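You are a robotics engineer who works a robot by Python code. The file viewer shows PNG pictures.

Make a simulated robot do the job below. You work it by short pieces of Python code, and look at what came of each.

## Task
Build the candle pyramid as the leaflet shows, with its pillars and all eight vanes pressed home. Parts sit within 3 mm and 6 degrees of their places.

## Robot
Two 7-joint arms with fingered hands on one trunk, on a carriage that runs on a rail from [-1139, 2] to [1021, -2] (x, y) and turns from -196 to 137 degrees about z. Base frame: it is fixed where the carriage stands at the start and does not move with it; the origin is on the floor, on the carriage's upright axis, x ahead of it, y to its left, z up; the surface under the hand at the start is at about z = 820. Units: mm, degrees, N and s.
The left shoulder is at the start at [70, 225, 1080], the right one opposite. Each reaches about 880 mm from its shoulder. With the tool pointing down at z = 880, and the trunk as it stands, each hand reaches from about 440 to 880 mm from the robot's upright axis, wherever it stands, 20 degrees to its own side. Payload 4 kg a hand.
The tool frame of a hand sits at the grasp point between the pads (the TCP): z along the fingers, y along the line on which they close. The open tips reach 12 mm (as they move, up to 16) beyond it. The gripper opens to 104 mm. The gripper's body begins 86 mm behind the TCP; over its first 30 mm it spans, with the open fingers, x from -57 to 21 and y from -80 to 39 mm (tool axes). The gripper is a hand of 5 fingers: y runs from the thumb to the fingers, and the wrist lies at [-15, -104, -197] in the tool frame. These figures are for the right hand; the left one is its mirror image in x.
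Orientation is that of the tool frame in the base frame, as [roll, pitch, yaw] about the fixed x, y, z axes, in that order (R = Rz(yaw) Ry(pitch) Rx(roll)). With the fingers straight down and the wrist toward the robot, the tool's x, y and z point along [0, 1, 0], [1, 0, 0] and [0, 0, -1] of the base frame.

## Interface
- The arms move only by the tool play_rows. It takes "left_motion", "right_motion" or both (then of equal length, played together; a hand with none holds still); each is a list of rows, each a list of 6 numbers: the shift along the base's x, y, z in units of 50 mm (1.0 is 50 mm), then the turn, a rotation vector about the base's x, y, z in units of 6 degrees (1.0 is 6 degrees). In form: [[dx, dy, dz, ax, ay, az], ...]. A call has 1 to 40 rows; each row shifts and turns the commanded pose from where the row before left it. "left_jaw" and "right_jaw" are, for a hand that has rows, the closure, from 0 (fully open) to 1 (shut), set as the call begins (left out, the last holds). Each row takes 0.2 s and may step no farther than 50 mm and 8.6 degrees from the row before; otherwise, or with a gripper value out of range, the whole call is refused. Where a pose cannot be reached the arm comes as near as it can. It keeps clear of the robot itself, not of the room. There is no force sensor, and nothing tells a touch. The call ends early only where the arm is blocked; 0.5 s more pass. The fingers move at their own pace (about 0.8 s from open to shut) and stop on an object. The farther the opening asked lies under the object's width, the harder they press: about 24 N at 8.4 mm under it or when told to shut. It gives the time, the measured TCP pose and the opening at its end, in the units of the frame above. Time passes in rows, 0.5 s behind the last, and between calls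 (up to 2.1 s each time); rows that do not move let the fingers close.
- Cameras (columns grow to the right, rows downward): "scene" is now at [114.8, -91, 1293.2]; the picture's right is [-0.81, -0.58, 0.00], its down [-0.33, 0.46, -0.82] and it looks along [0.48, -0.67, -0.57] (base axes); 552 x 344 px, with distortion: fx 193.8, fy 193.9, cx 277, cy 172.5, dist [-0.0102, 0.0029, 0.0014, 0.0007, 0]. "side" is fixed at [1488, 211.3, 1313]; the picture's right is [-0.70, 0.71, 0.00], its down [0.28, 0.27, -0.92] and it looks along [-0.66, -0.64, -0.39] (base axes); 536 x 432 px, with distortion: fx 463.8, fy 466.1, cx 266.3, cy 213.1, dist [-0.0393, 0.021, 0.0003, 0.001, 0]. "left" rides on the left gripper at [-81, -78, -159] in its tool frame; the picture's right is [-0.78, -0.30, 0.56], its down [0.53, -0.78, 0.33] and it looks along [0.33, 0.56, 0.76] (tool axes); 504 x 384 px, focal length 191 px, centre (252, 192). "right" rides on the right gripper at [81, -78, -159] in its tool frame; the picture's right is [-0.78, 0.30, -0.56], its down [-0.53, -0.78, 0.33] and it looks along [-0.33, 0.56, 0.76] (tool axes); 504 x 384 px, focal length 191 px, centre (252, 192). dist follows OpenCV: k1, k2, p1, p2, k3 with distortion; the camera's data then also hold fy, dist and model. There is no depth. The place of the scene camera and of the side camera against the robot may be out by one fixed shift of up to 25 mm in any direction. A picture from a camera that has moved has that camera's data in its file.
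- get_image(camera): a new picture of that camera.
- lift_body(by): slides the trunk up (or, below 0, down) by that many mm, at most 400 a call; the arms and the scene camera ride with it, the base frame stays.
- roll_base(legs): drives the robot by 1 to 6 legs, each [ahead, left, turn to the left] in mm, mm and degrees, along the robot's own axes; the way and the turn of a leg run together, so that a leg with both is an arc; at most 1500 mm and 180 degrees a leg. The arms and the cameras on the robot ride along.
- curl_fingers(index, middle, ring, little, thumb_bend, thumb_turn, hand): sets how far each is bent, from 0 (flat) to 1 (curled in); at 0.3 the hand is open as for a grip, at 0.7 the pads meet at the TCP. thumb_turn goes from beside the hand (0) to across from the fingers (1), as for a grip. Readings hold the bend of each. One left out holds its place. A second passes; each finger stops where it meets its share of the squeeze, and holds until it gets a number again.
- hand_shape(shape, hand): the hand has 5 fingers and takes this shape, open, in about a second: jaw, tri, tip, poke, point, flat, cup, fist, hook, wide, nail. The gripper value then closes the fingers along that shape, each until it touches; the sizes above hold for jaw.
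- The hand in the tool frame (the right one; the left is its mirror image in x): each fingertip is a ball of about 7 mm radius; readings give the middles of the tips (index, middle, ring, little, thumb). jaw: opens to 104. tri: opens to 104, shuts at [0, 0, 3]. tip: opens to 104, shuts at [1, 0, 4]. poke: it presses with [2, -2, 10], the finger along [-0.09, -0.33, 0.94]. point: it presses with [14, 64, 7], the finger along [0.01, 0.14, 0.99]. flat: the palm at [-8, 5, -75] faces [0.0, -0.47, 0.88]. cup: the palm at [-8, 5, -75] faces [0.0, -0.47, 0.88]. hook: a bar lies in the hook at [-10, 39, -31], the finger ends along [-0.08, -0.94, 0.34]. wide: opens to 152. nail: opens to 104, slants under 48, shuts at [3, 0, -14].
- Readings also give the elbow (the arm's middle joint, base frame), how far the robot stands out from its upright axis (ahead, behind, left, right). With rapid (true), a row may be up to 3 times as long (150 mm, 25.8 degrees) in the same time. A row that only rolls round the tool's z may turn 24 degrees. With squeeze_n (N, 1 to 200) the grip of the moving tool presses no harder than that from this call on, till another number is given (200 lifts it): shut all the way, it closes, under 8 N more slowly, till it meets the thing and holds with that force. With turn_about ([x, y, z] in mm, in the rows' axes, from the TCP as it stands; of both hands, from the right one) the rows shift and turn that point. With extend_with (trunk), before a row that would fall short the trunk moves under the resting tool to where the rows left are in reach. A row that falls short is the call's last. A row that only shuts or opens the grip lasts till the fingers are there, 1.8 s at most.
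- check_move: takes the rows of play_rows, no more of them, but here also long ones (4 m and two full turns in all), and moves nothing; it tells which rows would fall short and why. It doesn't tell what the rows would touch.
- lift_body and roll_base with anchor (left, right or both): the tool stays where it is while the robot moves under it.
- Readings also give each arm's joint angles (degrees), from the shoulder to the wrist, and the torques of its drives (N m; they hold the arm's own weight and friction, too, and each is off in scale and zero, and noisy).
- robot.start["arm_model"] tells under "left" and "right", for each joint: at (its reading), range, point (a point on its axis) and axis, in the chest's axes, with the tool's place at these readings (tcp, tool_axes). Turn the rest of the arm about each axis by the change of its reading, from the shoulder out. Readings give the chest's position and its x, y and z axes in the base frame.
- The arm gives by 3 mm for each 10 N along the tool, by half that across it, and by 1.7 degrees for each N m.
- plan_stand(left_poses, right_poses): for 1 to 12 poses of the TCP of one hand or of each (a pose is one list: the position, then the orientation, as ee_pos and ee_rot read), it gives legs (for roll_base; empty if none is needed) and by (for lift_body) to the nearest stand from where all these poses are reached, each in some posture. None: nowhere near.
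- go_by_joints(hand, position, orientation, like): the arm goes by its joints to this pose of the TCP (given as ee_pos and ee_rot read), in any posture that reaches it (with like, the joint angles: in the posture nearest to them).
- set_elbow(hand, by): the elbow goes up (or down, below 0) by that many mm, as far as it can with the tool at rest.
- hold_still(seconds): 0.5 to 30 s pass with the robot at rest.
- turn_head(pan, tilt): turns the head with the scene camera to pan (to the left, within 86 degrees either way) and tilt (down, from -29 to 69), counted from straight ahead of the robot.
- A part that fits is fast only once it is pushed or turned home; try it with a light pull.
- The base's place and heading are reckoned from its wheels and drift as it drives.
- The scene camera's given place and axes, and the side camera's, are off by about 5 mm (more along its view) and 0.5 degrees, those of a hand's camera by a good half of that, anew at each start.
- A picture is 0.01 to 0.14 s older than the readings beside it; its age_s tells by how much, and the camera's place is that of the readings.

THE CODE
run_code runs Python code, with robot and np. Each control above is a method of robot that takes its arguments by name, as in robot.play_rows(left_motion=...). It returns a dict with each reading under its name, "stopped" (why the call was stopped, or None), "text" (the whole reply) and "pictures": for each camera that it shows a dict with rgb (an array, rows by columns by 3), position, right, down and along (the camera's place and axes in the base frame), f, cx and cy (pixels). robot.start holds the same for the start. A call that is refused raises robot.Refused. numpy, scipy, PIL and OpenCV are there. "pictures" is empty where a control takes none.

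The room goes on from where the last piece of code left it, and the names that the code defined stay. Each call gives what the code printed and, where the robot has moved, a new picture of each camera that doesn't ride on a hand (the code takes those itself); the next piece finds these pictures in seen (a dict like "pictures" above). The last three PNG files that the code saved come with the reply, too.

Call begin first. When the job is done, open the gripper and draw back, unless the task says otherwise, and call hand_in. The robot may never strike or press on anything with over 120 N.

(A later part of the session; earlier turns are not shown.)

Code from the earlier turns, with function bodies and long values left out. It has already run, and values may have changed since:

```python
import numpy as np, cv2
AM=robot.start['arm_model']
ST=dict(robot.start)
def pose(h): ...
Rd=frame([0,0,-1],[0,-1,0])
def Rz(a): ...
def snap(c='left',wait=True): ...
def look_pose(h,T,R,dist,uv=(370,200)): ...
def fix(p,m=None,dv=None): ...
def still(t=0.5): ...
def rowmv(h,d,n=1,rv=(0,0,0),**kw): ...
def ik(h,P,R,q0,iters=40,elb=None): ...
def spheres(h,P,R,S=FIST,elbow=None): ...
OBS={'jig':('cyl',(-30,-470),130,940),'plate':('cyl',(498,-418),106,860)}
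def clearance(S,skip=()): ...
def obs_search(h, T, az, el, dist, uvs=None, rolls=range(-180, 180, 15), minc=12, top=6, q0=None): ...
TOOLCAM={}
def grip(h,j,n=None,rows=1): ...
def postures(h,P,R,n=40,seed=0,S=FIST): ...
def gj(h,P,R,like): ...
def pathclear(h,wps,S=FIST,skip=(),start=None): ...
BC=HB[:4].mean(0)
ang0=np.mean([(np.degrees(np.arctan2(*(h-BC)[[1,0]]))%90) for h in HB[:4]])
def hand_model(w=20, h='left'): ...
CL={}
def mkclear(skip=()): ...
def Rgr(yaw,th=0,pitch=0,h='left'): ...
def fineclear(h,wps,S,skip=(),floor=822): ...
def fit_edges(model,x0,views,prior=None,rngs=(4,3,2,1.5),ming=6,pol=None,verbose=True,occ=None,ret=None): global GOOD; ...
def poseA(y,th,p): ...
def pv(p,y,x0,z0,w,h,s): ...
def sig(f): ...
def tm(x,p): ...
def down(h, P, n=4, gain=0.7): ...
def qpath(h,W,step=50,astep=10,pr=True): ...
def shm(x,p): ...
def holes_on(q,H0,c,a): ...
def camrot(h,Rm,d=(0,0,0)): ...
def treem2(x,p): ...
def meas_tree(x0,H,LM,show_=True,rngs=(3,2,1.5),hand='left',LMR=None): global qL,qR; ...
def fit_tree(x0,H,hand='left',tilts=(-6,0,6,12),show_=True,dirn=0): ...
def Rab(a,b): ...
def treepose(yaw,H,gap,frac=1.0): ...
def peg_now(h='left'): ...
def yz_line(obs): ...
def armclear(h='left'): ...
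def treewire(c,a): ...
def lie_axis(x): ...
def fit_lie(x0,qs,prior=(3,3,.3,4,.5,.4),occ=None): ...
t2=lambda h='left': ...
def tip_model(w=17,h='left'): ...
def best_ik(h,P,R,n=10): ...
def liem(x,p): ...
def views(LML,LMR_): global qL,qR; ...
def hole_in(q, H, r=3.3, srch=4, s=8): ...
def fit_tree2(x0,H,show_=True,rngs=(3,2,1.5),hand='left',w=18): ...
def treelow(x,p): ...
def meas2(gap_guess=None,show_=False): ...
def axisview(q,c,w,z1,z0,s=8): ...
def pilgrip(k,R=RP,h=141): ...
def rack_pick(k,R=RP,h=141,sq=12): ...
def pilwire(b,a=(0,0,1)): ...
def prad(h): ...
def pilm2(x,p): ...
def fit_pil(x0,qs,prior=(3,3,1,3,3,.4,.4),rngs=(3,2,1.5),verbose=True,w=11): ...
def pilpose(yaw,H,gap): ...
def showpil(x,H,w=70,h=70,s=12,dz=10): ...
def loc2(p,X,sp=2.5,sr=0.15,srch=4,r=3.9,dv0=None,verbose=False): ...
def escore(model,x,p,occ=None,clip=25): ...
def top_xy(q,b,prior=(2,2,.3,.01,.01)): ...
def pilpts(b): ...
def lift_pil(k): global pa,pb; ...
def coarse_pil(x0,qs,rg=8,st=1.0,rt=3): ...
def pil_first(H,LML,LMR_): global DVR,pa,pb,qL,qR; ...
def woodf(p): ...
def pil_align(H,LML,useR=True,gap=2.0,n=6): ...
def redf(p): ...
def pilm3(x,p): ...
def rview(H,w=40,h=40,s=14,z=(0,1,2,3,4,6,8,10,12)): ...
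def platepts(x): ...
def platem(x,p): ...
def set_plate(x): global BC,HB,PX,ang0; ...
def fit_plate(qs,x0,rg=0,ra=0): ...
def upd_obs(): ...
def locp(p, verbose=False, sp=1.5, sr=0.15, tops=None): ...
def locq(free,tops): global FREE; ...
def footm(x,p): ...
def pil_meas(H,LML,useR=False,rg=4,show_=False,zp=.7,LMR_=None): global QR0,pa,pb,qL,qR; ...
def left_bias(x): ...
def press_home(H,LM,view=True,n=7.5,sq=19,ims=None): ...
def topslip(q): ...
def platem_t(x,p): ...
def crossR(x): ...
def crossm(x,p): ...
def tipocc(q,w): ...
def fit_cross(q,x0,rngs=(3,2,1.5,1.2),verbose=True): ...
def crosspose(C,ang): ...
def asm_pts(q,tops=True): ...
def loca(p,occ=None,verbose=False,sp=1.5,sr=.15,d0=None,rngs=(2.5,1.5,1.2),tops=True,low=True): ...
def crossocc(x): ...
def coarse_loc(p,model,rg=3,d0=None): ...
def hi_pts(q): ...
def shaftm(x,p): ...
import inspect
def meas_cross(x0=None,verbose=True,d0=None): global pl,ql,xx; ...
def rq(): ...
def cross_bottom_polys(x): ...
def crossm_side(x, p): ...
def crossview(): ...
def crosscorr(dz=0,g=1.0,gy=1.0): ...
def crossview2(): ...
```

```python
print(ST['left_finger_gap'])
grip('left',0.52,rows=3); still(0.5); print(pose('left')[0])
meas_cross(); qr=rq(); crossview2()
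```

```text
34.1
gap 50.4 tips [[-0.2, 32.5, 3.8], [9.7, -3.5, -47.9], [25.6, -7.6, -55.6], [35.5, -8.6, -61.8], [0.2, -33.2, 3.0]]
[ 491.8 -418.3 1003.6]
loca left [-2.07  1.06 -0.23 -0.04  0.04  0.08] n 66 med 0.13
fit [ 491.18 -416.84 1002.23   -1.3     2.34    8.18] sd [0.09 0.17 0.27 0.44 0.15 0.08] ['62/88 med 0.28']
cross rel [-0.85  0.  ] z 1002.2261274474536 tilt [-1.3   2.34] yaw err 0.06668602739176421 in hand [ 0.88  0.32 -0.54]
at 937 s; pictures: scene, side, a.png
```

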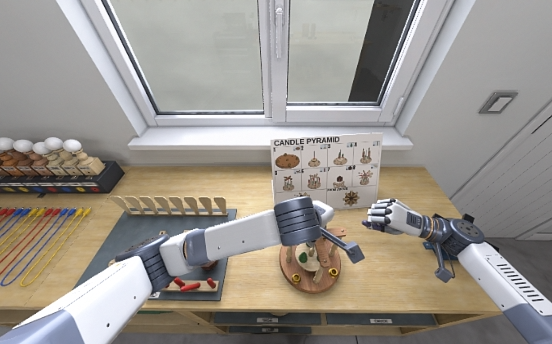

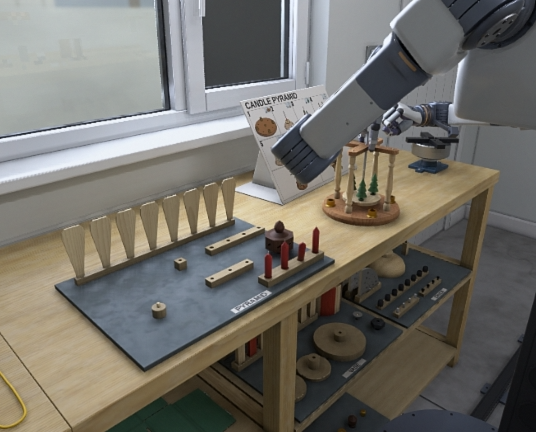

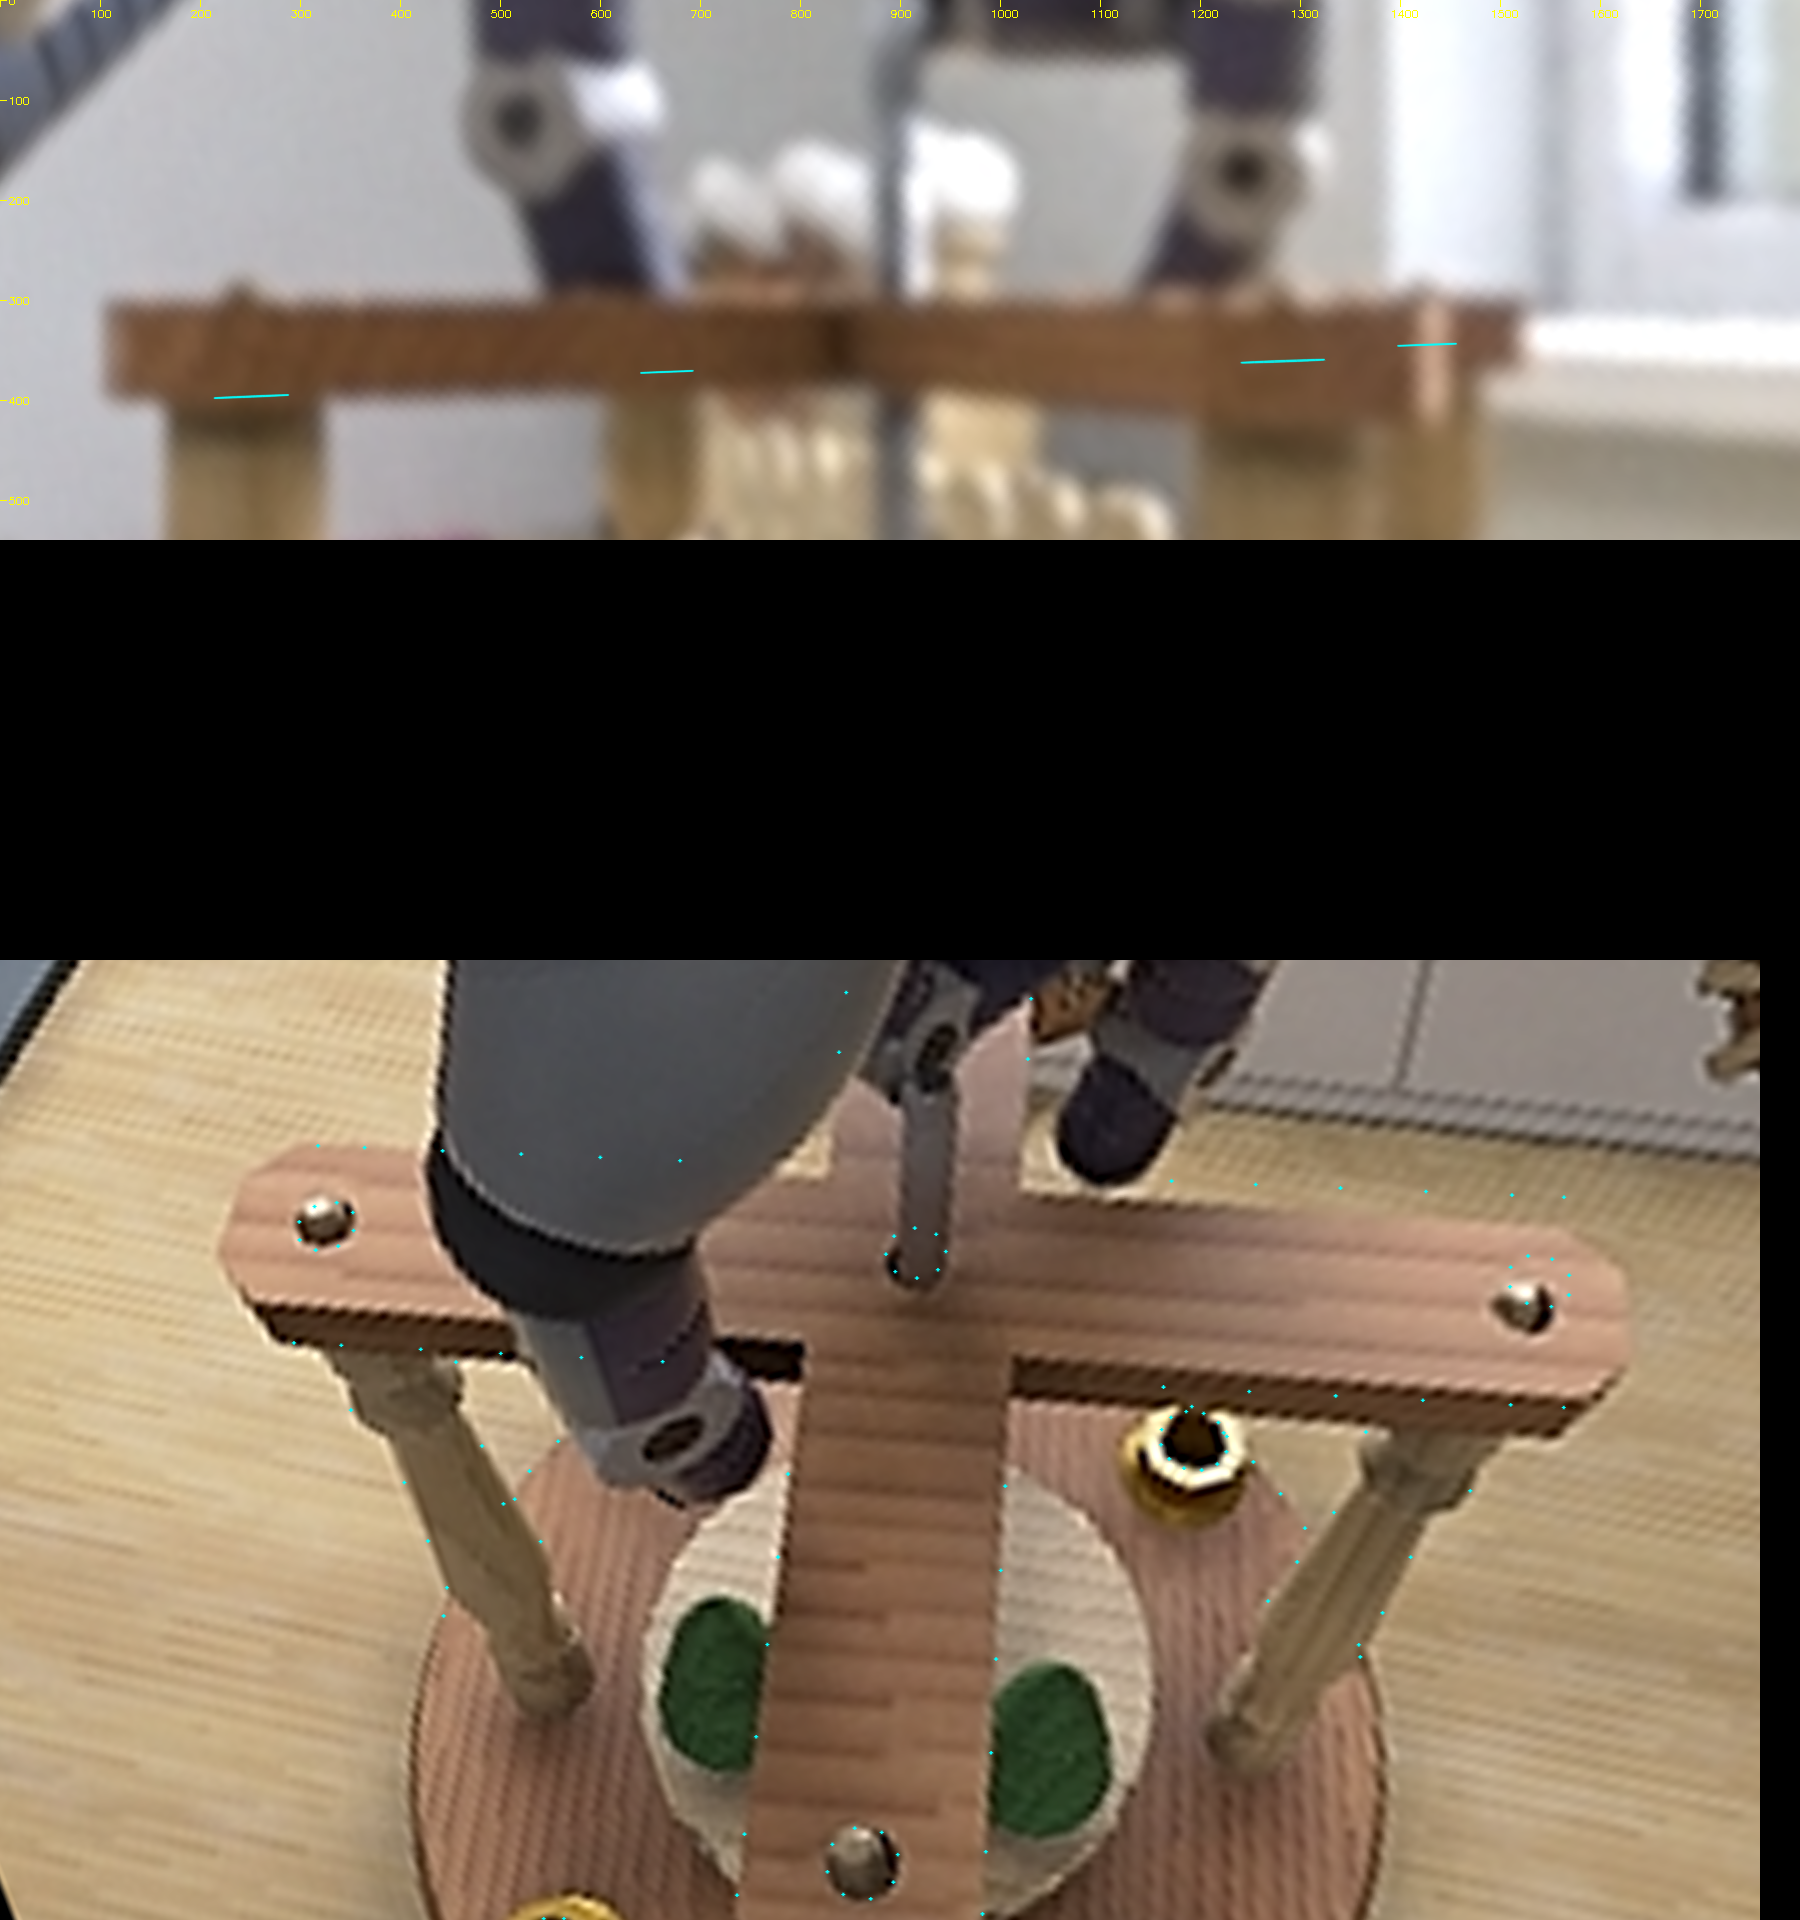

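```python
rowmv('left',[0,0,20],n=3); rowmv('left',[0,0,45],n=3); grip('left',0.2,rows=2); still(0.5)
pl=snap('left'); x0=np.r_[BC[:2],999.5,0,0,ang0]
ql=loca(pl,occ=np.r_[crossocc(x0),tipocc(fix(pl),48)],verbose=True,sp=3)
xx=fit_edges(crossm,x0,[ql],prior=(3,3,2,4,4,3),rngs=(3,2,1.5),occ=tipocc(ql,48)); qr=rq(); crossview2()
```

```text
gap 83.5 tips [[0.0, 47.7, 3.3], [9.7, -3.5, -47.9], [25.6, -7.6, -55.6], [35.5, -8.6, -61.8], [0.4, -49.3, 3.3]]
loca left [-0.79  0.16 -1.28  0.02  0.02  0.1 ] n 45 med 0.14
fit [ 491.37 -416.74  999.45    0.48    0.21    8.1 ] sd [0.07 0.23 0.58 0.42 0.3  0.07] ['69/88 med 0.12']
at 940 s; pictures: scene, side, a.png
```

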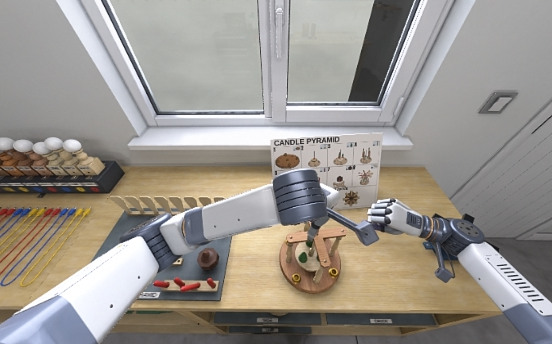

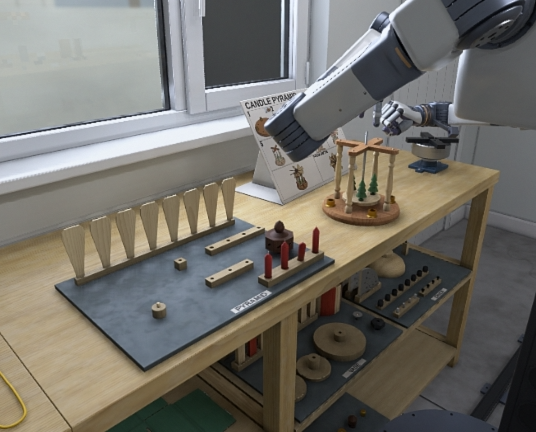

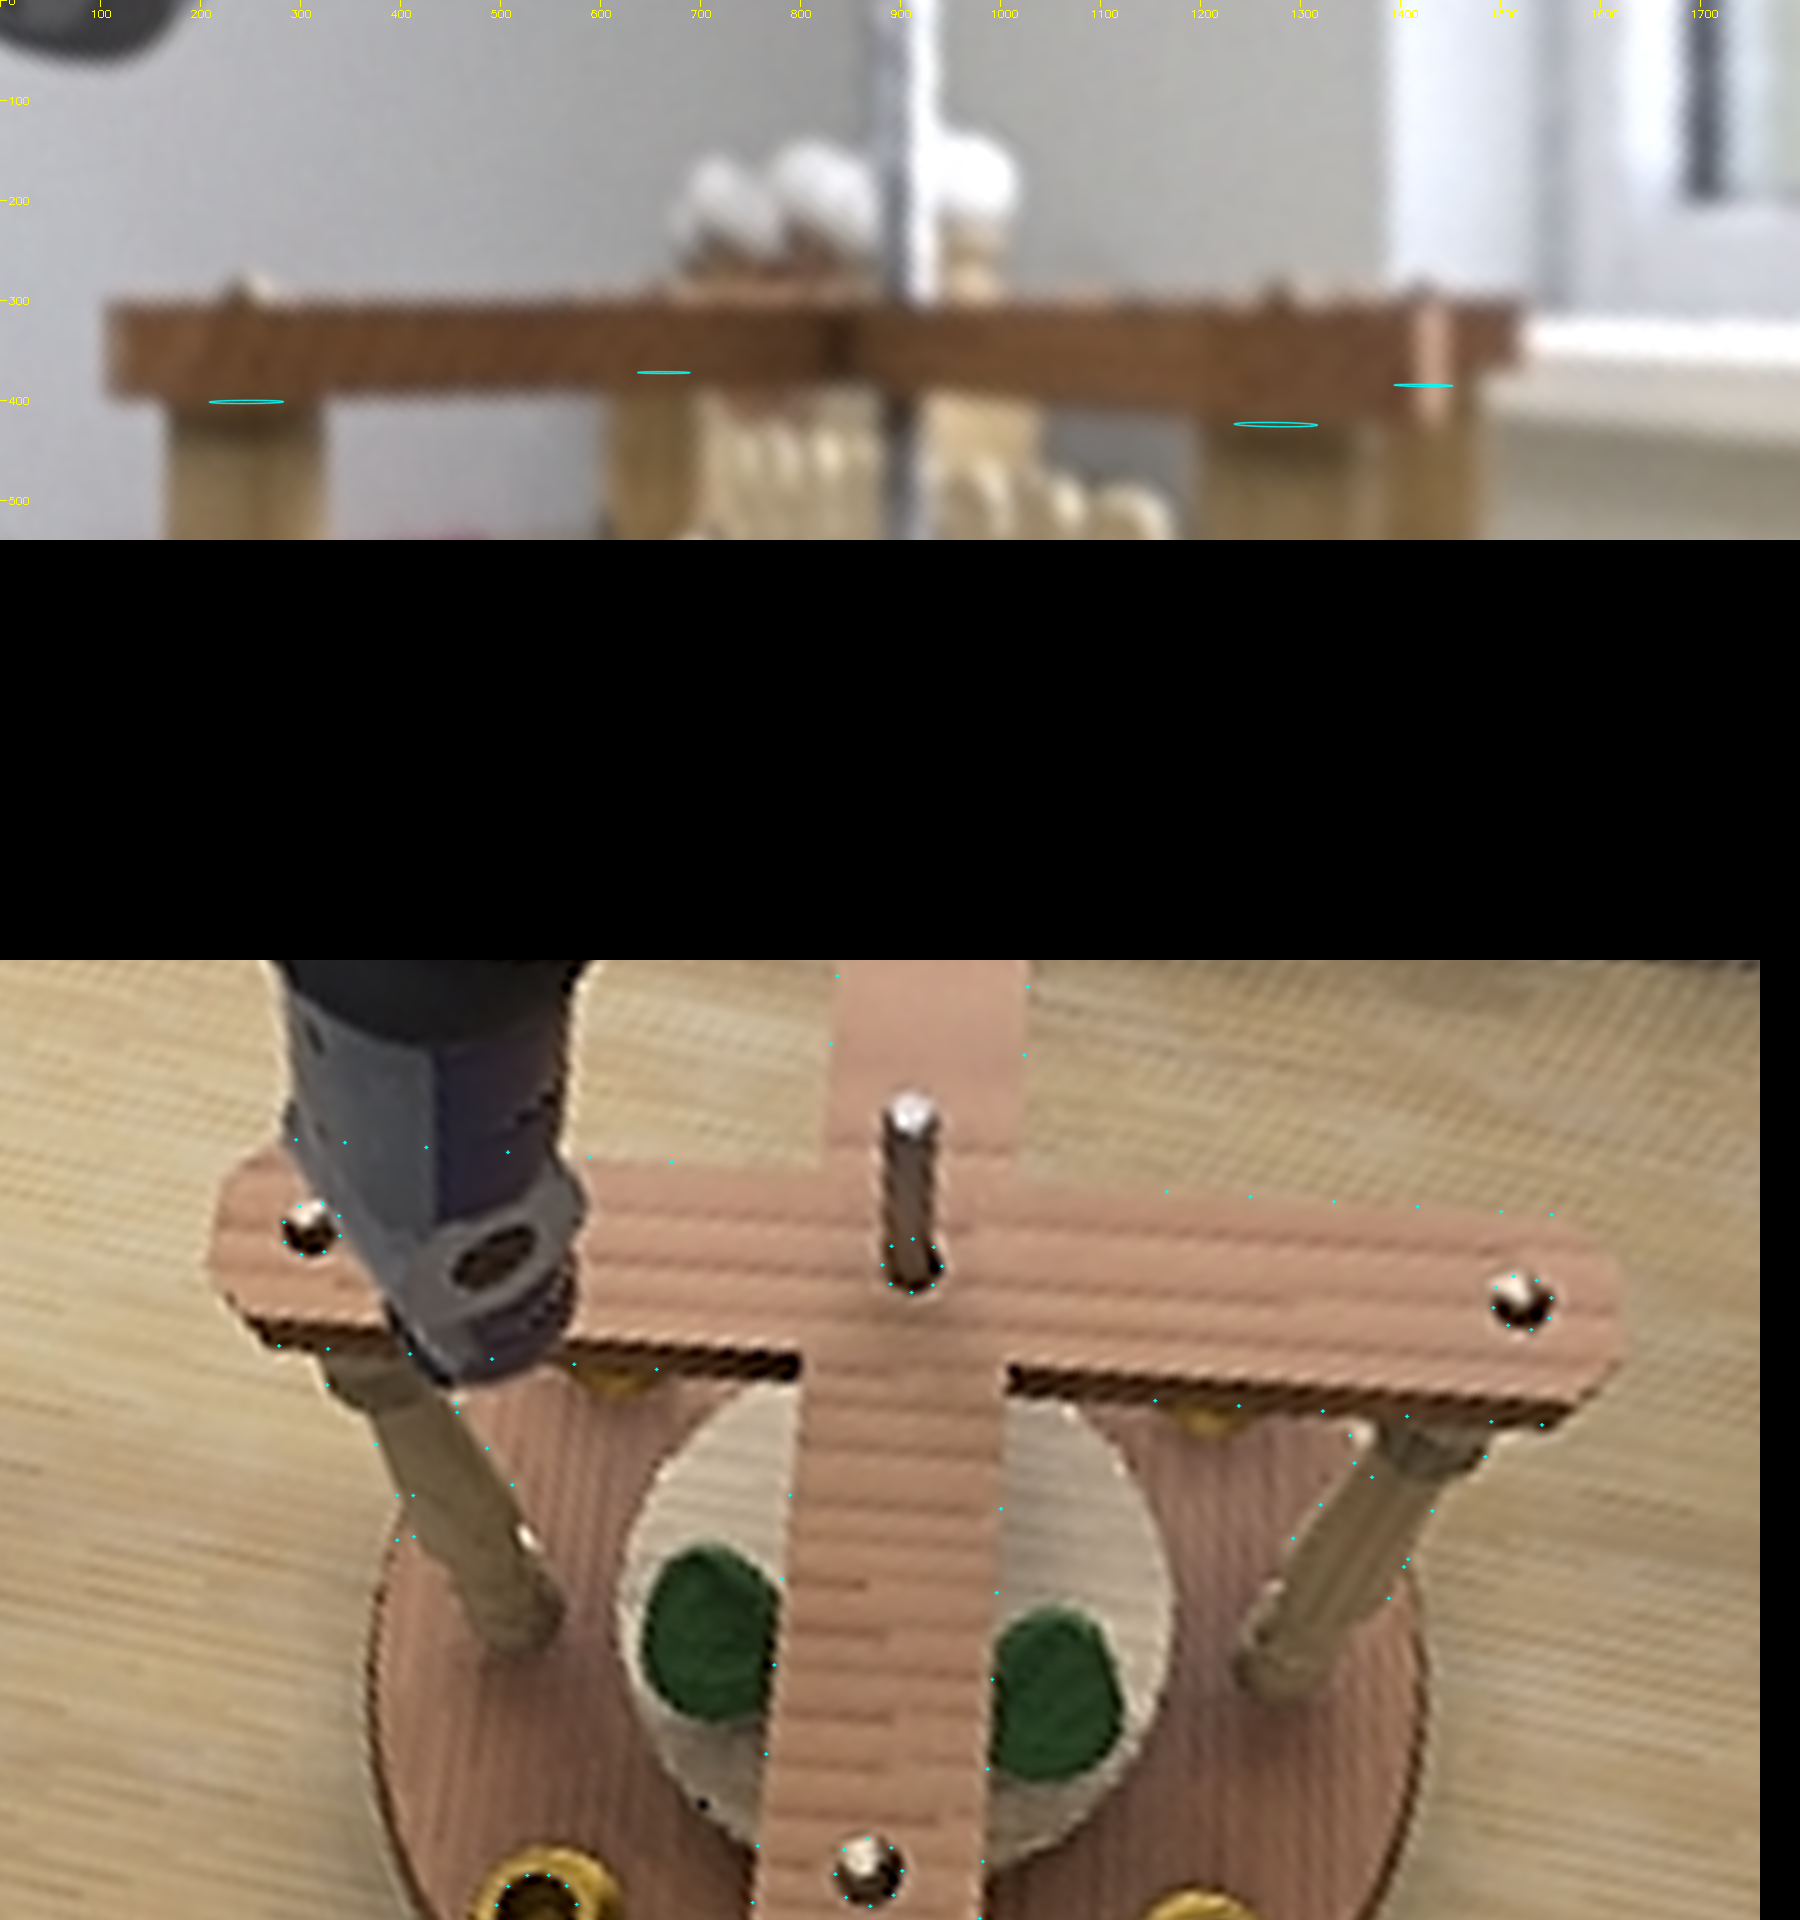

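```python
XC=xx.copy()
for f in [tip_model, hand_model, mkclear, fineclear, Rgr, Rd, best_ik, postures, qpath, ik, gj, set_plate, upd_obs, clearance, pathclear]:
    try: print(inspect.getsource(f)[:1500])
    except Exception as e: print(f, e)
```

```text
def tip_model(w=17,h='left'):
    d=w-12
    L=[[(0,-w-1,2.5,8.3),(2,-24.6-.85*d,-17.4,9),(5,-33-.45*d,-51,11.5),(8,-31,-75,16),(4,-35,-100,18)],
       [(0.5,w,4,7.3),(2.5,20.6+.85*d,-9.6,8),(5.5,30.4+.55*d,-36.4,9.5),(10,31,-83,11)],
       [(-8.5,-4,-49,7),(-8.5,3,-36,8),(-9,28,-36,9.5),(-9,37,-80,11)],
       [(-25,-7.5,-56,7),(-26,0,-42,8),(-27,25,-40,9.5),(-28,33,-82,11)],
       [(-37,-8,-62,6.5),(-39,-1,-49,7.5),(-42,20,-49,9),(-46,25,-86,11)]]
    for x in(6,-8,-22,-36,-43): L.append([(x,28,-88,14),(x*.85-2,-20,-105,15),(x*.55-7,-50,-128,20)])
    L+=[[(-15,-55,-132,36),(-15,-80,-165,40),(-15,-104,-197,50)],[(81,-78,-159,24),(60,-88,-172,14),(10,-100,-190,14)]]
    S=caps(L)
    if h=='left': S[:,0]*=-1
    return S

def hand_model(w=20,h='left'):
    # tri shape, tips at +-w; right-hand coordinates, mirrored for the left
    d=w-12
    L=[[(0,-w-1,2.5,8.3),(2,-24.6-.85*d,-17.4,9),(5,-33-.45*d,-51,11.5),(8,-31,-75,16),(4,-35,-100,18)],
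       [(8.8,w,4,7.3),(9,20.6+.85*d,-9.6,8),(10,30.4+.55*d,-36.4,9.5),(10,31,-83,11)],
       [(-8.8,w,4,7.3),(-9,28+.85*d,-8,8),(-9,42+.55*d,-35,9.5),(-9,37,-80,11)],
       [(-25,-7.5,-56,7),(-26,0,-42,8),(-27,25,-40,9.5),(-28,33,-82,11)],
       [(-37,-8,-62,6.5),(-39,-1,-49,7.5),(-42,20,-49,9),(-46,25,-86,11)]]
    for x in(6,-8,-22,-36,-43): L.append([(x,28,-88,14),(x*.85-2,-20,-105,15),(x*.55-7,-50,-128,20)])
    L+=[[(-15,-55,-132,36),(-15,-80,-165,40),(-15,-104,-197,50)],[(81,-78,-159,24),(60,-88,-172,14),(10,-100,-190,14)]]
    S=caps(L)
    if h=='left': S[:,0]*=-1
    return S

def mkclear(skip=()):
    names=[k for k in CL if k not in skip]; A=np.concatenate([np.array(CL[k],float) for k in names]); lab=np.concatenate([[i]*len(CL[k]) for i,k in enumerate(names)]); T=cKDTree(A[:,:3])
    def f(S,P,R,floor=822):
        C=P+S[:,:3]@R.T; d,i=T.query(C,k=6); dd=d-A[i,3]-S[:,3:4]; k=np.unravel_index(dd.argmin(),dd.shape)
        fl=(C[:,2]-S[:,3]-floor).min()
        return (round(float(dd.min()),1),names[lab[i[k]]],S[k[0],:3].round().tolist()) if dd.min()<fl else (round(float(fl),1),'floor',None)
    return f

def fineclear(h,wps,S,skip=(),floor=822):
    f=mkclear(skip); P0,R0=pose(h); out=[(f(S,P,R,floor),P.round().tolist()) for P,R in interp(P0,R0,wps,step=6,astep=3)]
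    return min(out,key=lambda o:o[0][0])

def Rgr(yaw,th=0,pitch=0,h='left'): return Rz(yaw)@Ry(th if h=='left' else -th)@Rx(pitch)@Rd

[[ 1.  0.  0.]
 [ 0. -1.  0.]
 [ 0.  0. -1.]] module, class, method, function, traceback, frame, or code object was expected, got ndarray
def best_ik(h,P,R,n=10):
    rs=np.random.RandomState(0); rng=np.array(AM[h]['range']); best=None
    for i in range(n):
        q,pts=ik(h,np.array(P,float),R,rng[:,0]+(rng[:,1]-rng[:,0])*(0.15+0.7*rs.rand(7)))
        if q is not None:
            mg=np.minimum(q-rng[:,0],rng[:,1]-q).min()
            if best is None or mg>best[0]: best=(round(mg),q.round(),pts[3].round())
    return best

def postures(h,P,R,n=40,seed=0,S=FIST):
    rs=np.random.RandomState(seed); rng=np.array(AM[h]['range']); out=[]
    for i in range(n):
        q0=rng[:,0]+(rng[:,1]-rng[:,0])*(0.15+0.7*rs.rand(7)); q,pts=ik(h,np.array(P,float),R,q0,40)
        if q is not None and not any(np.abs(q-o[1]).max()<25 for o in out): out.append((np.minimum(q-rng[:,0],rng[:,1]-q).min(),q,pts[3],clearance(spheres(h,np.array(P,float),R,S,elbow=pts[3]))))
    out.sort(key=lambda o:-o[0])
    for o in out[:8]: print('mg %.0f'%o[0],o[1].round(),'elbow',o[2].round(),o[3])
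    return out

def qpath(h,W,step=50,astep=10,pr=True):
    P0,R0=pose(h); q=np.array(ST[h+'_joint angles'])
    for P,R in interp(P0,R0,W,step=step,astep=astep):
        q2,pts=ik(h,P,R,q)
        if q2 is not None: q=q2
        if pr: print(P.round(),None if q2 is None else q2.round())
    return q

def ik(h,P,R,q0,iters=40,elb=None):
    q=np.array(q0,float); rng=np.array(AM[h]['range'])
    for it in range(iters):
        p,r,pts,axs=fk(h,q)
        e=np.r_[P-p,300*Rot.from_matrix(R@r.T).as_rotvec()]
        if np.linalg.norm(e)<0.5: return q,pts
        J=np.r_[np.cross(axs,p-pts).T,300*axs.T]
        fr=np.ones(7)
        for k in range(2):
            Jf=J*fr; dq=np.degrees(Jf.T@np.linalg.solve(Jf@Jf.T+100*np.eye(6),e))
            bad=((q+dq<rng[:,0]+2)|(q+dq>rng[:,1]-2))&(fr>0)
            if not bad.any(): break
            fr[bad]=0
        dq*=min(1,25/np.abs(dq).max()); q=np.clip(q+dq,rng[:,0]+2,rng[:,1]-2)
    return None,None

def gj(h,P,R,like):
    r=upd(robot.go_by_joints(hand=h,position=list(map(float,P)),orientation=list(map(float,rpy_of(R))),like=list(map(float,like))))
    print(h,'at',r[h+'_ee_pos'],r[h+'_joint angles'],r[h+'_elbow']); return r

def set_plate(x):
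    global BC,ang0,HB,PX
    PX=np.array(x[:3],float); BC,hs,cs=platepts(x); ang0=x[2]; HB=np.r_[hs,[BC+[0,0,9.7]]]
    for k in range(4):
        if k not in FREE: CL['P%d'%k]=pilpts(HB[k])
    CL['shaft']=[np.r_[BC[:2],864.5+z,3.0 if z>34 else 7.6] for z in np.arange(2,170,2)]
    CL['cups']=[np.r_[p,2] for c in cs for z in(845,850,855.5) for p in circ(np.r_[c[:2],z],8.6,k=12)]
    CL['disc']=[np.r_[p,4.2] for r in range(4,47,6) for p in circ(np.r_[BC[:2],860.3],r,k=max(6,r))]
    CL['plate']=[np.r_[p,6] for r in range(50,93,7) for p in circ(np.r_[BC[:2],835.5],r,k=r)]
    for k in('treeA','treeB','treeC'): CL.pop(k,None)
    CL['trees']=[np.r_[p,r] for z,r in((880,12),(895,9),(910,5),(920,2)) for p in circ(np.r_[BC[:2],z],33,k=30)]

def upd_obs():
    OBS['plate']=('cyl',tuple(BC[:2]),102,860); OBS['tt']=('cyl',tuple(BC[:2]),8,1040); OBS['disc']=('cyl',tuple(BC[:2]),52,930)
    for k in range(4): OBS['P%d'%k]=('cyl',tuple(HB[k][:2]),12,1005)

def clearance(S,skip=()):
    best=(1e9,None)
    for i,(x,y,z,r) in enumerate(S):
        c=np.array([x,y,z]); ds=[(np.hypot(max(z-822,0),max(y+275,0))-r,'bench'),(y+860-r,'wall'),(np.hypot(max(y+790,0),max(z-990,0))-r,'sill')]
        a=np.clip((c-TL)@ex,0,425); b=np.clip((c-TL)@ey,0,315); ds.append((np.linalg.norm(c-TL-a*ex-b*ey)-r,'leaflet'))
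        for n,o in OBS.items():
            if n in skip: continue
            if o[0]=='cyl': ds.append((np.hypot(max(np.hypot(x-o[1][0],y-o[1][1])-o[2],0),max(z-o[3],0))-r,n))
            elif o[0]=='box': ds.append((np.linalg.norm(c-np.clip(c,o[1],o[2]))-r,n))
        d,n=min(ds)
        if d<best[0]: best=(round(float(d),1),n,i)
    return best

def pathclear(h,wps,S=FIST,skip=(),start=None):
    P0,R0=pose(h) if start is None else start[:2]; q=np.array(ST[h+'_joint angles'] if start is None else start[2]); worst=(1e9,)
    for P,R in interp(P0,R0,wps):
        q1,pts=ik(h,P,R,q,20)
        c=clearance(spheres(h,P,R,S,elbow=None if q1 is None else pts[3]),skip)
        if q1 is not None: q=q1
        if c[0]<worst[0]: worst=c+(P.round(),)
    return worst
at 940 s; pictures: none, as the robot has not moved
```

```python
def add_cross():
    R=Rz(ang0); c=np.r_[BC[:2],995.5]
    CL['cross']=[np.r_[c+R@Rz(90*k)@[t,s,0],4.5] for k in range(4) for t in np.arange(0,81,4) for s in(-8,-4,0,4,8)]
    OBS['cross']=('cyl',tuple(BC[:2]),86,1003)
add_cross()
print(OBS); print(list(CL))
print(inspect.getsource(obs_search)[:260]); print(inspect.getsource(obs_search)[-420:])
print(pose('left'))
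```

```text
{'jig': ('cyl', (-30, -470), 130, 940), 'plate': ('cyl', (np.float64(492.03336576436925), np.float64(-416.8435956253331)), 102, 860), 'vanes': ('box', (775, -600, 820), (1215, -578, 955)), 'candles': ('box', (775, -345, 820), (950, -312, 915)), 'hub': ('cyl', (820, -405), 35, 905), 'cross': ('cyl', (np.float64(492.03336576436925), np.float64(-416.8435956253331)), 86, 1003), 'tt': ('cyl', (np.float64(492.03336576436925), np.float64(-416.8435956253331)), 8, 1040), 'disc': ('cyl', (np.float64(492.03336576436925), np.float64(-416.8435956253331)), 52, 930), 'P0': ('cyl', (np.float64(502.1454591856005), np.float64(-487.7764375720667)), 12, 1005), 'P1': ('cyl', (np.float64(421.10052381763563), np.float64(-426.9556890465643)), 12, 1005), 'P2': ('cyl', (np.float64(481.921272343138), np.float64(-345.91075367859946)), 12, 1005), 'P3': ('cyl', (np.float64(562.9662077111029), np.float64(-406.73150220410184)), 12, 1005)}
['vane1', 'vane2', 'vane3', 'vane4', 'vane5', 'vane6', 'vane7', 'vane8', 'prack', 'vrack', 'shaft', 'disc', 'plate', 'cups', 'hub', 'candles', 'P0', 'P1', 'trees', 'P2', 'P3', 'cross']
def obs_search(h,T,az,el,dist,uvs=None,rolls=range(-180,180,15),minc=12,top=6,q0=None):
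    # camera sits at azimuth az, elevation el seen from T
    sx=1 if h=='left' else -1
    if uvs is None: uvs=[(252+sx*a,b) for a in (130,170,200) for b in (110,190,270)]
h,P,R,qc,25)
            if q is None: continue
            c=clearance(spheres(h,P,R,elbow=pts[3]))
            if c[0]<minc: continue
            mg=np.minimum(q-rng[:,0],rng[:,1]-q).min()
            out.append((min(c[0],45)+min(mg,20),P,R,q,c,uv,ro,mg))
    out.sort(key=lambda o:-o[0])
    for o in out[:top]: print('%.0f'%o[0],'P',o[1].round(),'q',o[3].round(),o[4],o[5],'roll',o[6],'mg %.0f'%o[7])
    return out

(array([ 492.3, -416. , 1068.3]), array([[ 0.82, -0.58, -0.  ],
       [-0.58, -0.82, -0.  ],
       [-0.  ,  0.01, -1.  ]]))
at 940 s; pictures: none, as the robot has not moved
```

```python
Tc=np.array([860,-328,885.])
def camof(P,R,h='left'):
    t,Rr=TOOLCAM[h]; return P+R@t
def uv_in(P,R,X,h='left'):
    t,Rr=TOOLCAM[h]; C=P+R@t; A=R@Rr; d=(np.atleast_2d(X)-C)@A; return np.c_[251.5+191.3*d[:,0]/d[:,2],191.5+191.3*d[:,1]/d[:,2]]
q=np.array(ST['left_joint angles'])
for yaw in(-60,-36,0,30):
  for th in (0,25):
    R=Rgr(yaw,th)
    for uv in[(370,200),(350,270)]:
        P=look_pose('left',Tc,R,230,uv); qq,pts=ik('left',P,R,q,60)
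        C=camof(P,R); d=C-Tc
        print(yaw,th,uv,'P',P.round(),'cam az %.0f el %.0f'%(np.degrees(np.arctan2(d[1],d[0])),np.degrees(np.arcsin(d[2]/230))),None if qq is None else qq.round(),clearance(spheres('left',P,R)))
```

```text
-60 0 (370, 200) P [ 902. -425.  945.] cam az 9 el 73 [ 26.  77. -51. 112.  94. -42. -41.] (60.4, 'hub', 0)
-60 0 (350, 270) P [ 832. -403.  953.] cam az 92 el 84 [ 28.  73. -53. 122.  77. -43. -21.] (58.5, 'hub', 1)
-60 25 (370, 200) P [ 910. -438.  895.] cam az -31 el 55 [ 29.  60. -46.  82. 111. -68. -53.] (43.4, 'hub', 0)
-60 25 (350, 270) P [ 844. -424.  925.] cam az -48 el 72 [ 28.  60. -46.  95. 105. -64. -39.] (27.6, 'hub', 0)
-36 0 (370, 200) P [ 938. -399.  945.] cam az 33 el 73 [ 12.  89. -47. 120.  70. -25.  -0.] (52.2, 'candles', 2)
-36 0 (350, 270) P [ 865. -408.  953.] cam az 116 el 84 [ 18.  78. -47. 126.  53. -39.  16.] (58.7, 'hub', 0)
-36 25 (370, 200) P [ 951. -408.  895.] cam az -7 el 55 [ 11.  74. -41.  93. 121. -44. -45.] (35.5, 'candles', 2)
-36 25 (350, 270) P [ 885. -422.  925.] cam az -24 el 72 [ 15.  71. -41. 103. 106. -43. -25.] (42.7, 'hub', 0)
0 0 (370, 200) P [ 965. -340.  945.] cam az 69 el 73 [  3.  99. -53. 135.   4. -37.  92.] (41.6, 'candles', 0)
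0 0 (350, 270) P [ 911. -389.  953.] cam az 152 el 84 [  8.  82. -43. 134.  21. -53.  71.] (55.7, 'candles', 2)
0 25 (370, 200) P [ 980. -340.  895.] cam az 29 el 55 [  61.   95. -116.  113.   66.    4.   36.] (19.6, 'candles', 0)
0 25 (350, 270) P [ 935. -389.  925.] cam az 12 el 72 [ -9.  91. -37. 118.  26.  -8.  81.] (24.9, 'candles', 2)
30 0 (370, 200) P [ 957. -286.  945.] cam az 99 el 73 None (43.0, 'candles', 0)
30 0 (350, 270) P [ 935. -356.  953.] cam az -178 el 84 [ 35.  82. -76. 140.  15. -76. 105.] (50.2, 'candles', 1)
30 25 (370, 200) P [ 970. -278.  895.] cam az 59 el 55 [-64.  39.  23. 129.  24. -28.  60.] (24.0, 'candles', 0)
30 25 (350, 270) P [ 956. -344.  925.] cam az 42 el 72 [-27.  99. -36. 131. -26. -42. 156.] (22.1, 'candles', 2)
at 940 s; pictures: none, as the robot has not moved
```

```python
import time
CUPS=platepts(PX)[2]; print(CUPS)
f=mkclear(skip=('cups',))
def scan_cup(h,k,zg=907,ths=(-45,-30,0,15,30,45,60,75),yaws=range(-180,180,15),w=14,chest=None):
    S=tip_model(w+4,h); rng=np.array(AM[h]['range']); out=[]; qc=np.array(ST[h+'_joint angles']); rs=np.random.RandomState(1)
    for th in ths:
        for yaw in yaws:
            R=Rgr(yaw,th,0,h); P=np.r_[CUPS[k][:2],zg]-R@[0,0,3.4]
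            c=min(f(S,P,R),f(S,P+[0,0,22],R),key=lambda o:o[0])
            if c[0]<8: continue
            q,pts=ik(h,P,R,qc,40)
            if q is None: continue
            mg=np.minimum(q-rng[:,0],rng[:,1]-q).min()
            out.append((th,yaw,c[0],round(mg),q.round(),pts[3].round(),(P+R@[15 if h=='left' else -15,-104,-197]).round()))
    return out
t=time.time()
for k in range(4):
    o=scan_cup('left',k); print('cup',k,len(o),time.time()-t)
    for r in sorted(o,key=lambda r:-(min(r[2],25)+min(r[3],15)))[:10]: print('  ',*r)
```

```text
[[ 541.55 -350.86  857.5 ]
 [ 426.05 -367.32  857.5 ]
 [ 442.51 -482.83  857.5 ]
 [ 558.02 -466.36  857.5 ]]
cup 0 34 0.7035722732543945
   -45 -135 26.8 28 [  69.   33. -119.  116.   37.   -9.  -40.] [ 992. -342. 1208.] [ 708. -332. 1059.]
   -45 -120 25.6 23 [  54.   36. -105.  121.   11.  -26.  -18.] [1006. -297. 1147.] [ 697. -289. 1059.]
   45 45 27.1 27 [  3.  14. -75. 116. -47. -88. 132.] [882. -92. 986.] [ 576. -170. 1038.]
   60 45 27.8 27 [ -9.  15. -67. 112. -65. -68. 145.] [893. -27. 990.] [ 596. -149.  994.]
   60 60 27.1 19 [ -4.   8. -74. 105. -68. -87. 153.] [849. -52. 981.] [ 542. -142.  994.]
   45 60 27.1 13 [   4.    6.  -77.  109.  -52. -102.  140.] [835. -99. 981.] [ 528. -167. 1038.]
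   60 30 22.7 28 [-14.  20. -56. 116. -55. -46. 132.] [ 919.   -2. 1001.] [ 646. -170.  994.]
   -45 -150 22.1 35 [  61.   35. -104.  109.  106.  -26. -120.] [1001. -320. 1176.] [ 707. -375. 1059.]
   45 30 21.6 24 [  1.  21. -69. 120. -40. -72. 121.] [922. -82. 995.] [ 621. -185. 1038.]
   75 30 23.5 12 [-40. -11. -20. 109. -78.   7. 136.] [ 749.  127. 1051.] [ 661. -162.  944.]
cup 1 9 2.1099865436553955
   -45 -60 22.1 14 [  49.   -9. -109.   96.   -6.  -93.   39.] [ 747. -318. 1098.] [ 451. -202. 1059.]
   -30 -60 20.0 20 [  48.   -3. -100.  101.    2.  -85.   38.] [ 784. -318. 1089.] [ 473. -240. 1088.]
   -45 -45 26.8 7 [  48.  -16. -108.   87.   -3. -103.   46.] [ 708. -304. 1099.] [ 407. -201. 1059.]
   -30 -45 16.7 14 [  46.   -9. -100.   95.    1.  -95.   48.] [ 750. -308. 1087.] [ 438. -232. 1088.]
   -45 -75 14.8 21 [  50.   -2. -109.  103.   -8.  -81.   30.] [ 790. -327. 1098.] [ 493. -214. 1059.]
   -30 -75 12.8 26 [ 49.   3. -99. 105.   5. -72.  26.] [ 818. -324. 1093.] [ 504. -256. 1088.]
   -45 -30 25.6 2 [  19.  -21.  -82.   76.  -40. -102.   28.] [ 682. -177. 1027.] [ 365. -212. 1059.]
   -30 -30 14.9 9 [  45.  -14.  -98.   88.    1. -104.   56.] [ 717. -296. 1087.] [ 403. -234. 1088.]
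   -30 -15 12.0 2 [  22.  -21.  -78.   79.  -30. -107.   44.] [ 681. -193. 1034.] [ 369. -244. 1088.]
cup 2 1 3.9040257930755615
   15 -120 13.5 5 [ 63. -18. -74.  26.  96. -84. -78.] [ 701. -356. 1179.] [ 499. -592. 1097.]
cup 3 26 4.7894299030303955
   30 -45 25.1 50 [ 38.  27. -61.  93.  69. -50.  10.] [ 960. -269. 1082.] [ 712. -473. 1073.]
   30 -30 25.7 43 [ 32.  28. -59. 101.  49. -48.  34.] [ 966. -242. 1065.] [ 708. -433. 1073.]
   45 -45 27.1 49 [ 36.  26. -57.  83.  90. -51.  -4.] [ 952. -263. 1072.] [ 739. -501. 1038.]
   45 -30 27.1 50 [ 31.  30. -57.  94.  73. -39.  19.] [ 975. -234. 1065.] [ 742. -452. 1038.]
   60 -45 27.8 45 [ 33.  22. -52.  72. 107. -58. -15.] [ 932. -257. 1058.] [ 760. -521.  994.]
   60 -30 27.1 51 [ 28.  28. -54.  84. 101. -39.  -2.] [ 968. -223. 1054.] [ 767. -467.  994.]
   75 -30 27.2 45 [ 23.  22. -46.  73. 118. -49. -16.] [ 937. -208. 1031.] [ 781. -475.  944.]
   60 -15 22.9 49 [ 27.  35. -63.  95.  79. -17.  29.] [ 999. -211. 1066.] [ 760. -413.  994.]
   45 -60 21.6 42 [ 41.  19. -57.  71.  98. -65. -20.] [ 918. -294. 1082.] [ 724. -546. 1038.]
   45 -15 21.3 42 [ 23.  30. -55. 102.  45. -36.  49.] [ 978. -199. 1047.] [ 732. -405. 1038.]
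at 940 s; pictures: none, as the robot has not moved
```

```python
for k in (1,2):
    o=scan_cup('right',k); print('R cup',k,len(o))
    for r in sorted(o,key=lambda r:-(min(r[2],25)+min(r[3],25)))[:5]: print('  ',*r)
C0=list(ST['chest position']); print(C0)
try:
  for dx in(-200,-320):
    ST['chest position']=[C0[0]+dx,C0[1],C0[2]]
    for k in range(4):
        o=scan_cup('left',k); print('dx',dx,'cup',k,len(o))
        for r in sorted(o,key=lambda r:-(min(r[2],25)+min(r[3],25)))[:4]: print('  ',*r)
finally: ST['chest position']=C0
```

```text
R cup 1 33
   -45 135 25.3 30 [  -6.   53.  -21.  114.   99.  -62. -136.] [ 105.  -71. 1106.] [ 260. -348. 1059.]
   -45 150 27.1 27 [   4.   49.  -25.  107.  101.  -78. -145.] [ 119. -106. 1093.] [ 261. -392. 1059.]
   -30 165 19.6 31 [  33.   52.  -56.  103.  102.  -84. -138.] [ 112. -202. 1140.] [ 315. -445. 1088.]
   -45 120 19.7 24 [ -13.   56.  -20.  120.   92.  -45. -124.] [  93.  -46. 1123.] [ 270. -306. 1059.]
   75 -45 26.9 18 [-43.   4.  -1. 116. 146.  -7. -63.] [ 345.  145. 1059.] [ 360. -154.  944.]
R cup 2 24
   30 45 25.2 53 [ 40.  51. -61.  91. 101. -48. -18.] [ 119. -228. 1149.] [ 289. -489. 1073.]
   30 60 25.6 51 [ 41.  44. -58.  82. 104. -64. -33.] [ 147. -251. 1135.] [ 296. -529. 1073.]
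   45 45 26.8 48 [ 37.  46. -56.  78. 116. -59. -27.] [ 140. -234. 1128.] [ 261. -517. 1038.]
   45 60 27.5 40 [ 43.  38. -57.  67. 115. -75. -37.] [ 174. -270. 1124.] [ 276. -563. 1038.]
   60 45 26.9 37 [ 37.  40. -54.  64. 127. -71. -32.] [ 167. -247. 1109.] [ 241. -537.  994.]
[594.8, -1.2, 1319.7]
dx -200 cup 0 38
   -45 -135 26.8 25 [  45.   69.  -90.  117.  123.  -30. -147.] [ 931. -168. 1221.] [ 708. -332. 1059.]
   75 30 23.5 25 [-41.  23.  -9. 115. -13.   8. 105.] [ 751.  120. 1069.] [ 661. -162.  944.]
   -30 -150 20.0 32 [  47.   60.  -80.  112.  108.  -58. -128.] [ 905. -208. 1194.] [ 669. -397. 1088.]
   -45 -150 22.1 22 [  33.   64.  -70.  110.  118.  -53. -150.] [ 917. -167. 1183.] [ 707. -375. 1059.]
dx -200 cup 1 20
   -45 -60 22.1 18 [  45.   27. -108.  126.  -21.  -88.   34.] [ 759. -285. 1095.] [ 451. -202. 1059.]
   30 150 25.7 13 [  78.  -10. -122.   78.  105. -100. -111.] [ 548. -394. 1243.] [ 276. -401. 1073.]
   -45 -45 26.8 11 [  46.   18. -109.  121.  -16. -104.   44.] [ 710. -302. 1087.] [ 407. -201. 1059.]
   -30 -60 20.0 15 [ 40.  34. -94. 129.  -6. -76.  30.] [ 793. -259. 1095.] [ 473. -240. 1088.]
dx -200 cup 2 21
   30 -120 25.7 14 [  60.    6.  -72.   42.   99. -101.  -76.] [ 636. -367. 1155.] [ 476. -633. 1073.]
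   30 -105 17.0 22 [ 56.  13. -67.  52. 101. -93. -63.] [ 680. -353. 1140.] [ 514. -619. 1073.]
   15 -120 13.5 27 [ 57.  17. -72.  64.  98. -88. -75.] [ 705. -351. 1147.] [ 499. -592. 1097.]
   30 -135 25.1 13 [  68.   -1.  -94.   33.  114. -102.  -91.] [ 595. -384. 1189.] [ 436. -636. 1073.]
dx -200 cup 3 29
   30 -45 25.1 50 [ 32.  50. -51.  94.  96. -53. -18.] [ 871. -200. 1130.] [ 712. -473. 1073.]
   30 -30 25.7 42 [ 26.  54. -50. 102.  83. -42.   3.] [ 887. -173. 1134.] [ 708. -433. 1073.]
   45 -45 27.1 52 [ 30.  45. -46.  81. 110. -63. -26.] [ 850. -208. 1109.] [ 739. -501. 1038.]
   45 -30 27.1 53 [ 23.  51. -45.  91. 107. -46. -14.] [ 875. -171. 1117.] [ 742. -452. 1038.]
dx -320 cup 0 33
   75 15 17.7 42 [-20.  71. -42. 102.  46.  38.  78.] [ 818.  -41. 1200.] [ 705. -199.  944.]
   60 45 27.8 17 [-49.  34.  -1. 123. -51. -15. 150.] [ 689.  131. 1120.] [ 596. -149.  994.]
   -30 -135 16.7 32 [  36.   77.  -71.  110.  120.  -53. -140.] [ 828. -128. 1247.] [ 677. -363. 1088.]
   -45 -105 20.4 21 [  70.   86. -126.  120.   11.   13.  -25.] [ 838. -103. 1294.] [ 676. -251. 1059.]
dx -320 cup 1 29
   30 150 25.7 16 [  80.   10. -122.   96.   95.  -99. -111.] [ 545. -400. 1248.] [ 276. -401. 1073.]
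   -45 -45 26.8 12 [  44.   43. -109.  132.  -24.  -92.   43.] [ 717. -248. 1127.] [ 407. -201. 1059.]
   45 150 27.1 12 [  79.    0. -130.   91.   98. -103. -101.] [ 487. -402. 1244.] [ 242. -381. 1038.]
   45 165 21.3 11 [  77.    3. -126.   83.  104. -104.  -97.] [ 504. -400. 1234.] [ 252. -428. 1038.]
dx -320 cup 2 25
   30 -135 25.1 17 [  74.   15. -109.   47.  125.  -98.  -97.] [ 574. -387. 1220.] [ 436. -636. 1073.]
   -45 45 26.8 12 [  86.   -0. -135.   74.   83.  -99.  106.] [ 488. -408. 1281.] [ 276. -502. 1059.]
   -45 60 25.6 12 [  83.    0. -133.   64.   91. -103.  108.] [ 489. -406. 1266.] [ 287. -544. 1059.]
   15 -120 13.5 22 [ 55.  31. -68.  69. 100. -93. -83.] [ 660. -321. 1154.] [ 499. -592. 1097.]
dx -320 cup 3 28
   30 -45 25.1 54 [ 28.  58. -44.  84. 110. -61. -37.] [ 782. -171. 1156.] [ 712. -473. 1073.]
   30 -30 25.7 51 [ 21.  63. -42.  93. 107. -46. -23.] [ 798. -141. 1171.] [ 708. -433. 1073.]
   45 -45 27.1 40 [ 29.  50. -40.  69. 117. -75. -39.] [ 755. -193. 1130.] [ 739. -501. 1038.]
   45 -30 27.1 45 [ 19.  56. -35.  80. 119. -59. -30.] [ 777. -149. 1138.] [ 742. -452. 1038.]
at 940 s; pictures: none, as the robot has not moved
```

```python
q=np.array(ST['left_joint angles'])
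for yaw in(-135,-110,-85,-60,-36):
  for th in (-45,-25):
    R=Rgr(yaw,th)
    for uv in[(370,200),(340,290)]:
        P=look_pose('left',Tc,R,220,uv); qq,pts=ik('left',P,R,q,60)
        C=camof(P,R); d=C-Tc
        print(yaw,th,uv,'P',P.round(),'cam az %.0f el %.0f'%(np.degrees(np.arctan2(d[1],d[0])),np.degrees(np.arcsin(d[2]/220))),None if qq is None else qq.round(),clearance(spheres('left',P,R)))
```

```text
-135 -45 (370, 200) P [ 823. -344.  994.] cam az 20 el 49 [  33.   86.  -67.  122.  134.  -45. -152.] (76.8, 'candles', 0)
-135 -45 (340, 290) P [ 818. -265.  950.] cam az 44 el 34 [   5.   91.  -56.  128.  137.  -33. -168.] (54.4, 'candles', 2)
-135 -25 (370, 200) P [ 798. -369.  975.] cam az 2 el 66 [  43.   70.  -65.  118.  110.  -61. -113.] (65.7, 'candles', 0)
-135 -25 (340, 290) P [ 802. -281.  951.] cam az 44 el 54 [  34.   80.  -71.  130.  105.  -49. -115.] (51.1, 'candles', 2)
-110 -45 (370, 200) P [ 833. -359.  994.] cam az 45 el 49 [  41.   92.  -82.  131.  134.  -17. -142.] (76.8, 'candles', 0)
-110 -45 (340, 290) P [ 795. -289.  950.] cam az 69 el 34 [  85.   88. -145.  136.   24.    2.  -45.] (50.2, 'candles', 2)
-110 -25 (370, 200) P [ 822. -391.  975.] cam az 27 el 66 [ 40.  77. -67. 122. 104. -42. -93.] (69.1, 'candles', 0)
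-110 -25 (340, 290) P [ 787. -310.  951.] cam az 69 el 54 [ 35.  81. -76. 134.  85. -31. -80.] (45.1, 'candles', 0)
-85 -45 (370, 200) P [ 849. -367.  994.] cam az 70 el 49 [ 31.  93. -79. 140. -20. -14.  21.] (76.8, 'candles', 0)
-85 -45 (340, 290) P [ 785. -320.  950.] cam az 94 el 34 None (35.9, 'candles', 0)
-85 -25 (370, 200) P [ 852. -402.  975.] cam az 52 el 66 [ 34.  83. -65. 128.  79. -27. -56.] (73.5, 'candles', 0)
-85 -25 (340, 290) P [ 787. -343.  951.] cam az 94 el 54 [ 31.  78. -74. 138.  38. -29. -21.] (42.0, 'candles', 0)
-60 -45 (370, 200) P [ 866. -368.  994.] cam az 95 el 49 None (76.8, 'candles', 0)
-60 -45 (340, 290) P [ 788. -352.  950.] cam az 119 el 34 None (33.3, 'candles', 0)
-60 -25 (370, 200) P [ 884. -398.  975.] cam az 77 el 66 [ 25.  87. -61. 134.  31. -29.   5.] (73.2, 'candles', 2)
-60 -25 (340, 290) P [ 800. -372.  951.] cam az 119 el 54 [ 25.  72. -67. 140.  13. -47.  16.] (43.9, 'candles', 0)
-36 -45 (370, 200) P [ 882. -362.  994.] cam az 119 el 49 None (77.0, 'candles', 0)
-36 -45 (340, 290) P [ 804. -379.  950.] cam az 143 el 34 [  66.   46. -125.  138.  -12.  -98.   59.] (36.6, 'candles', 2)
-36 -25 (370, 200) P [ 910. -383.  975.] cam az 101 el 66 [ 20.  86. -60. 140.   9. -49.  40.] (70.5, 'candles', 2)
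-36 -25 (340, 290) P [ 823. -393.  951.] cam az 143 el 54 [ 31.  66. -73. 139.   5. -68.  39.] (48.5, 'candles', 2)
at 940 s; pictures: none, as the robot has not moved
```

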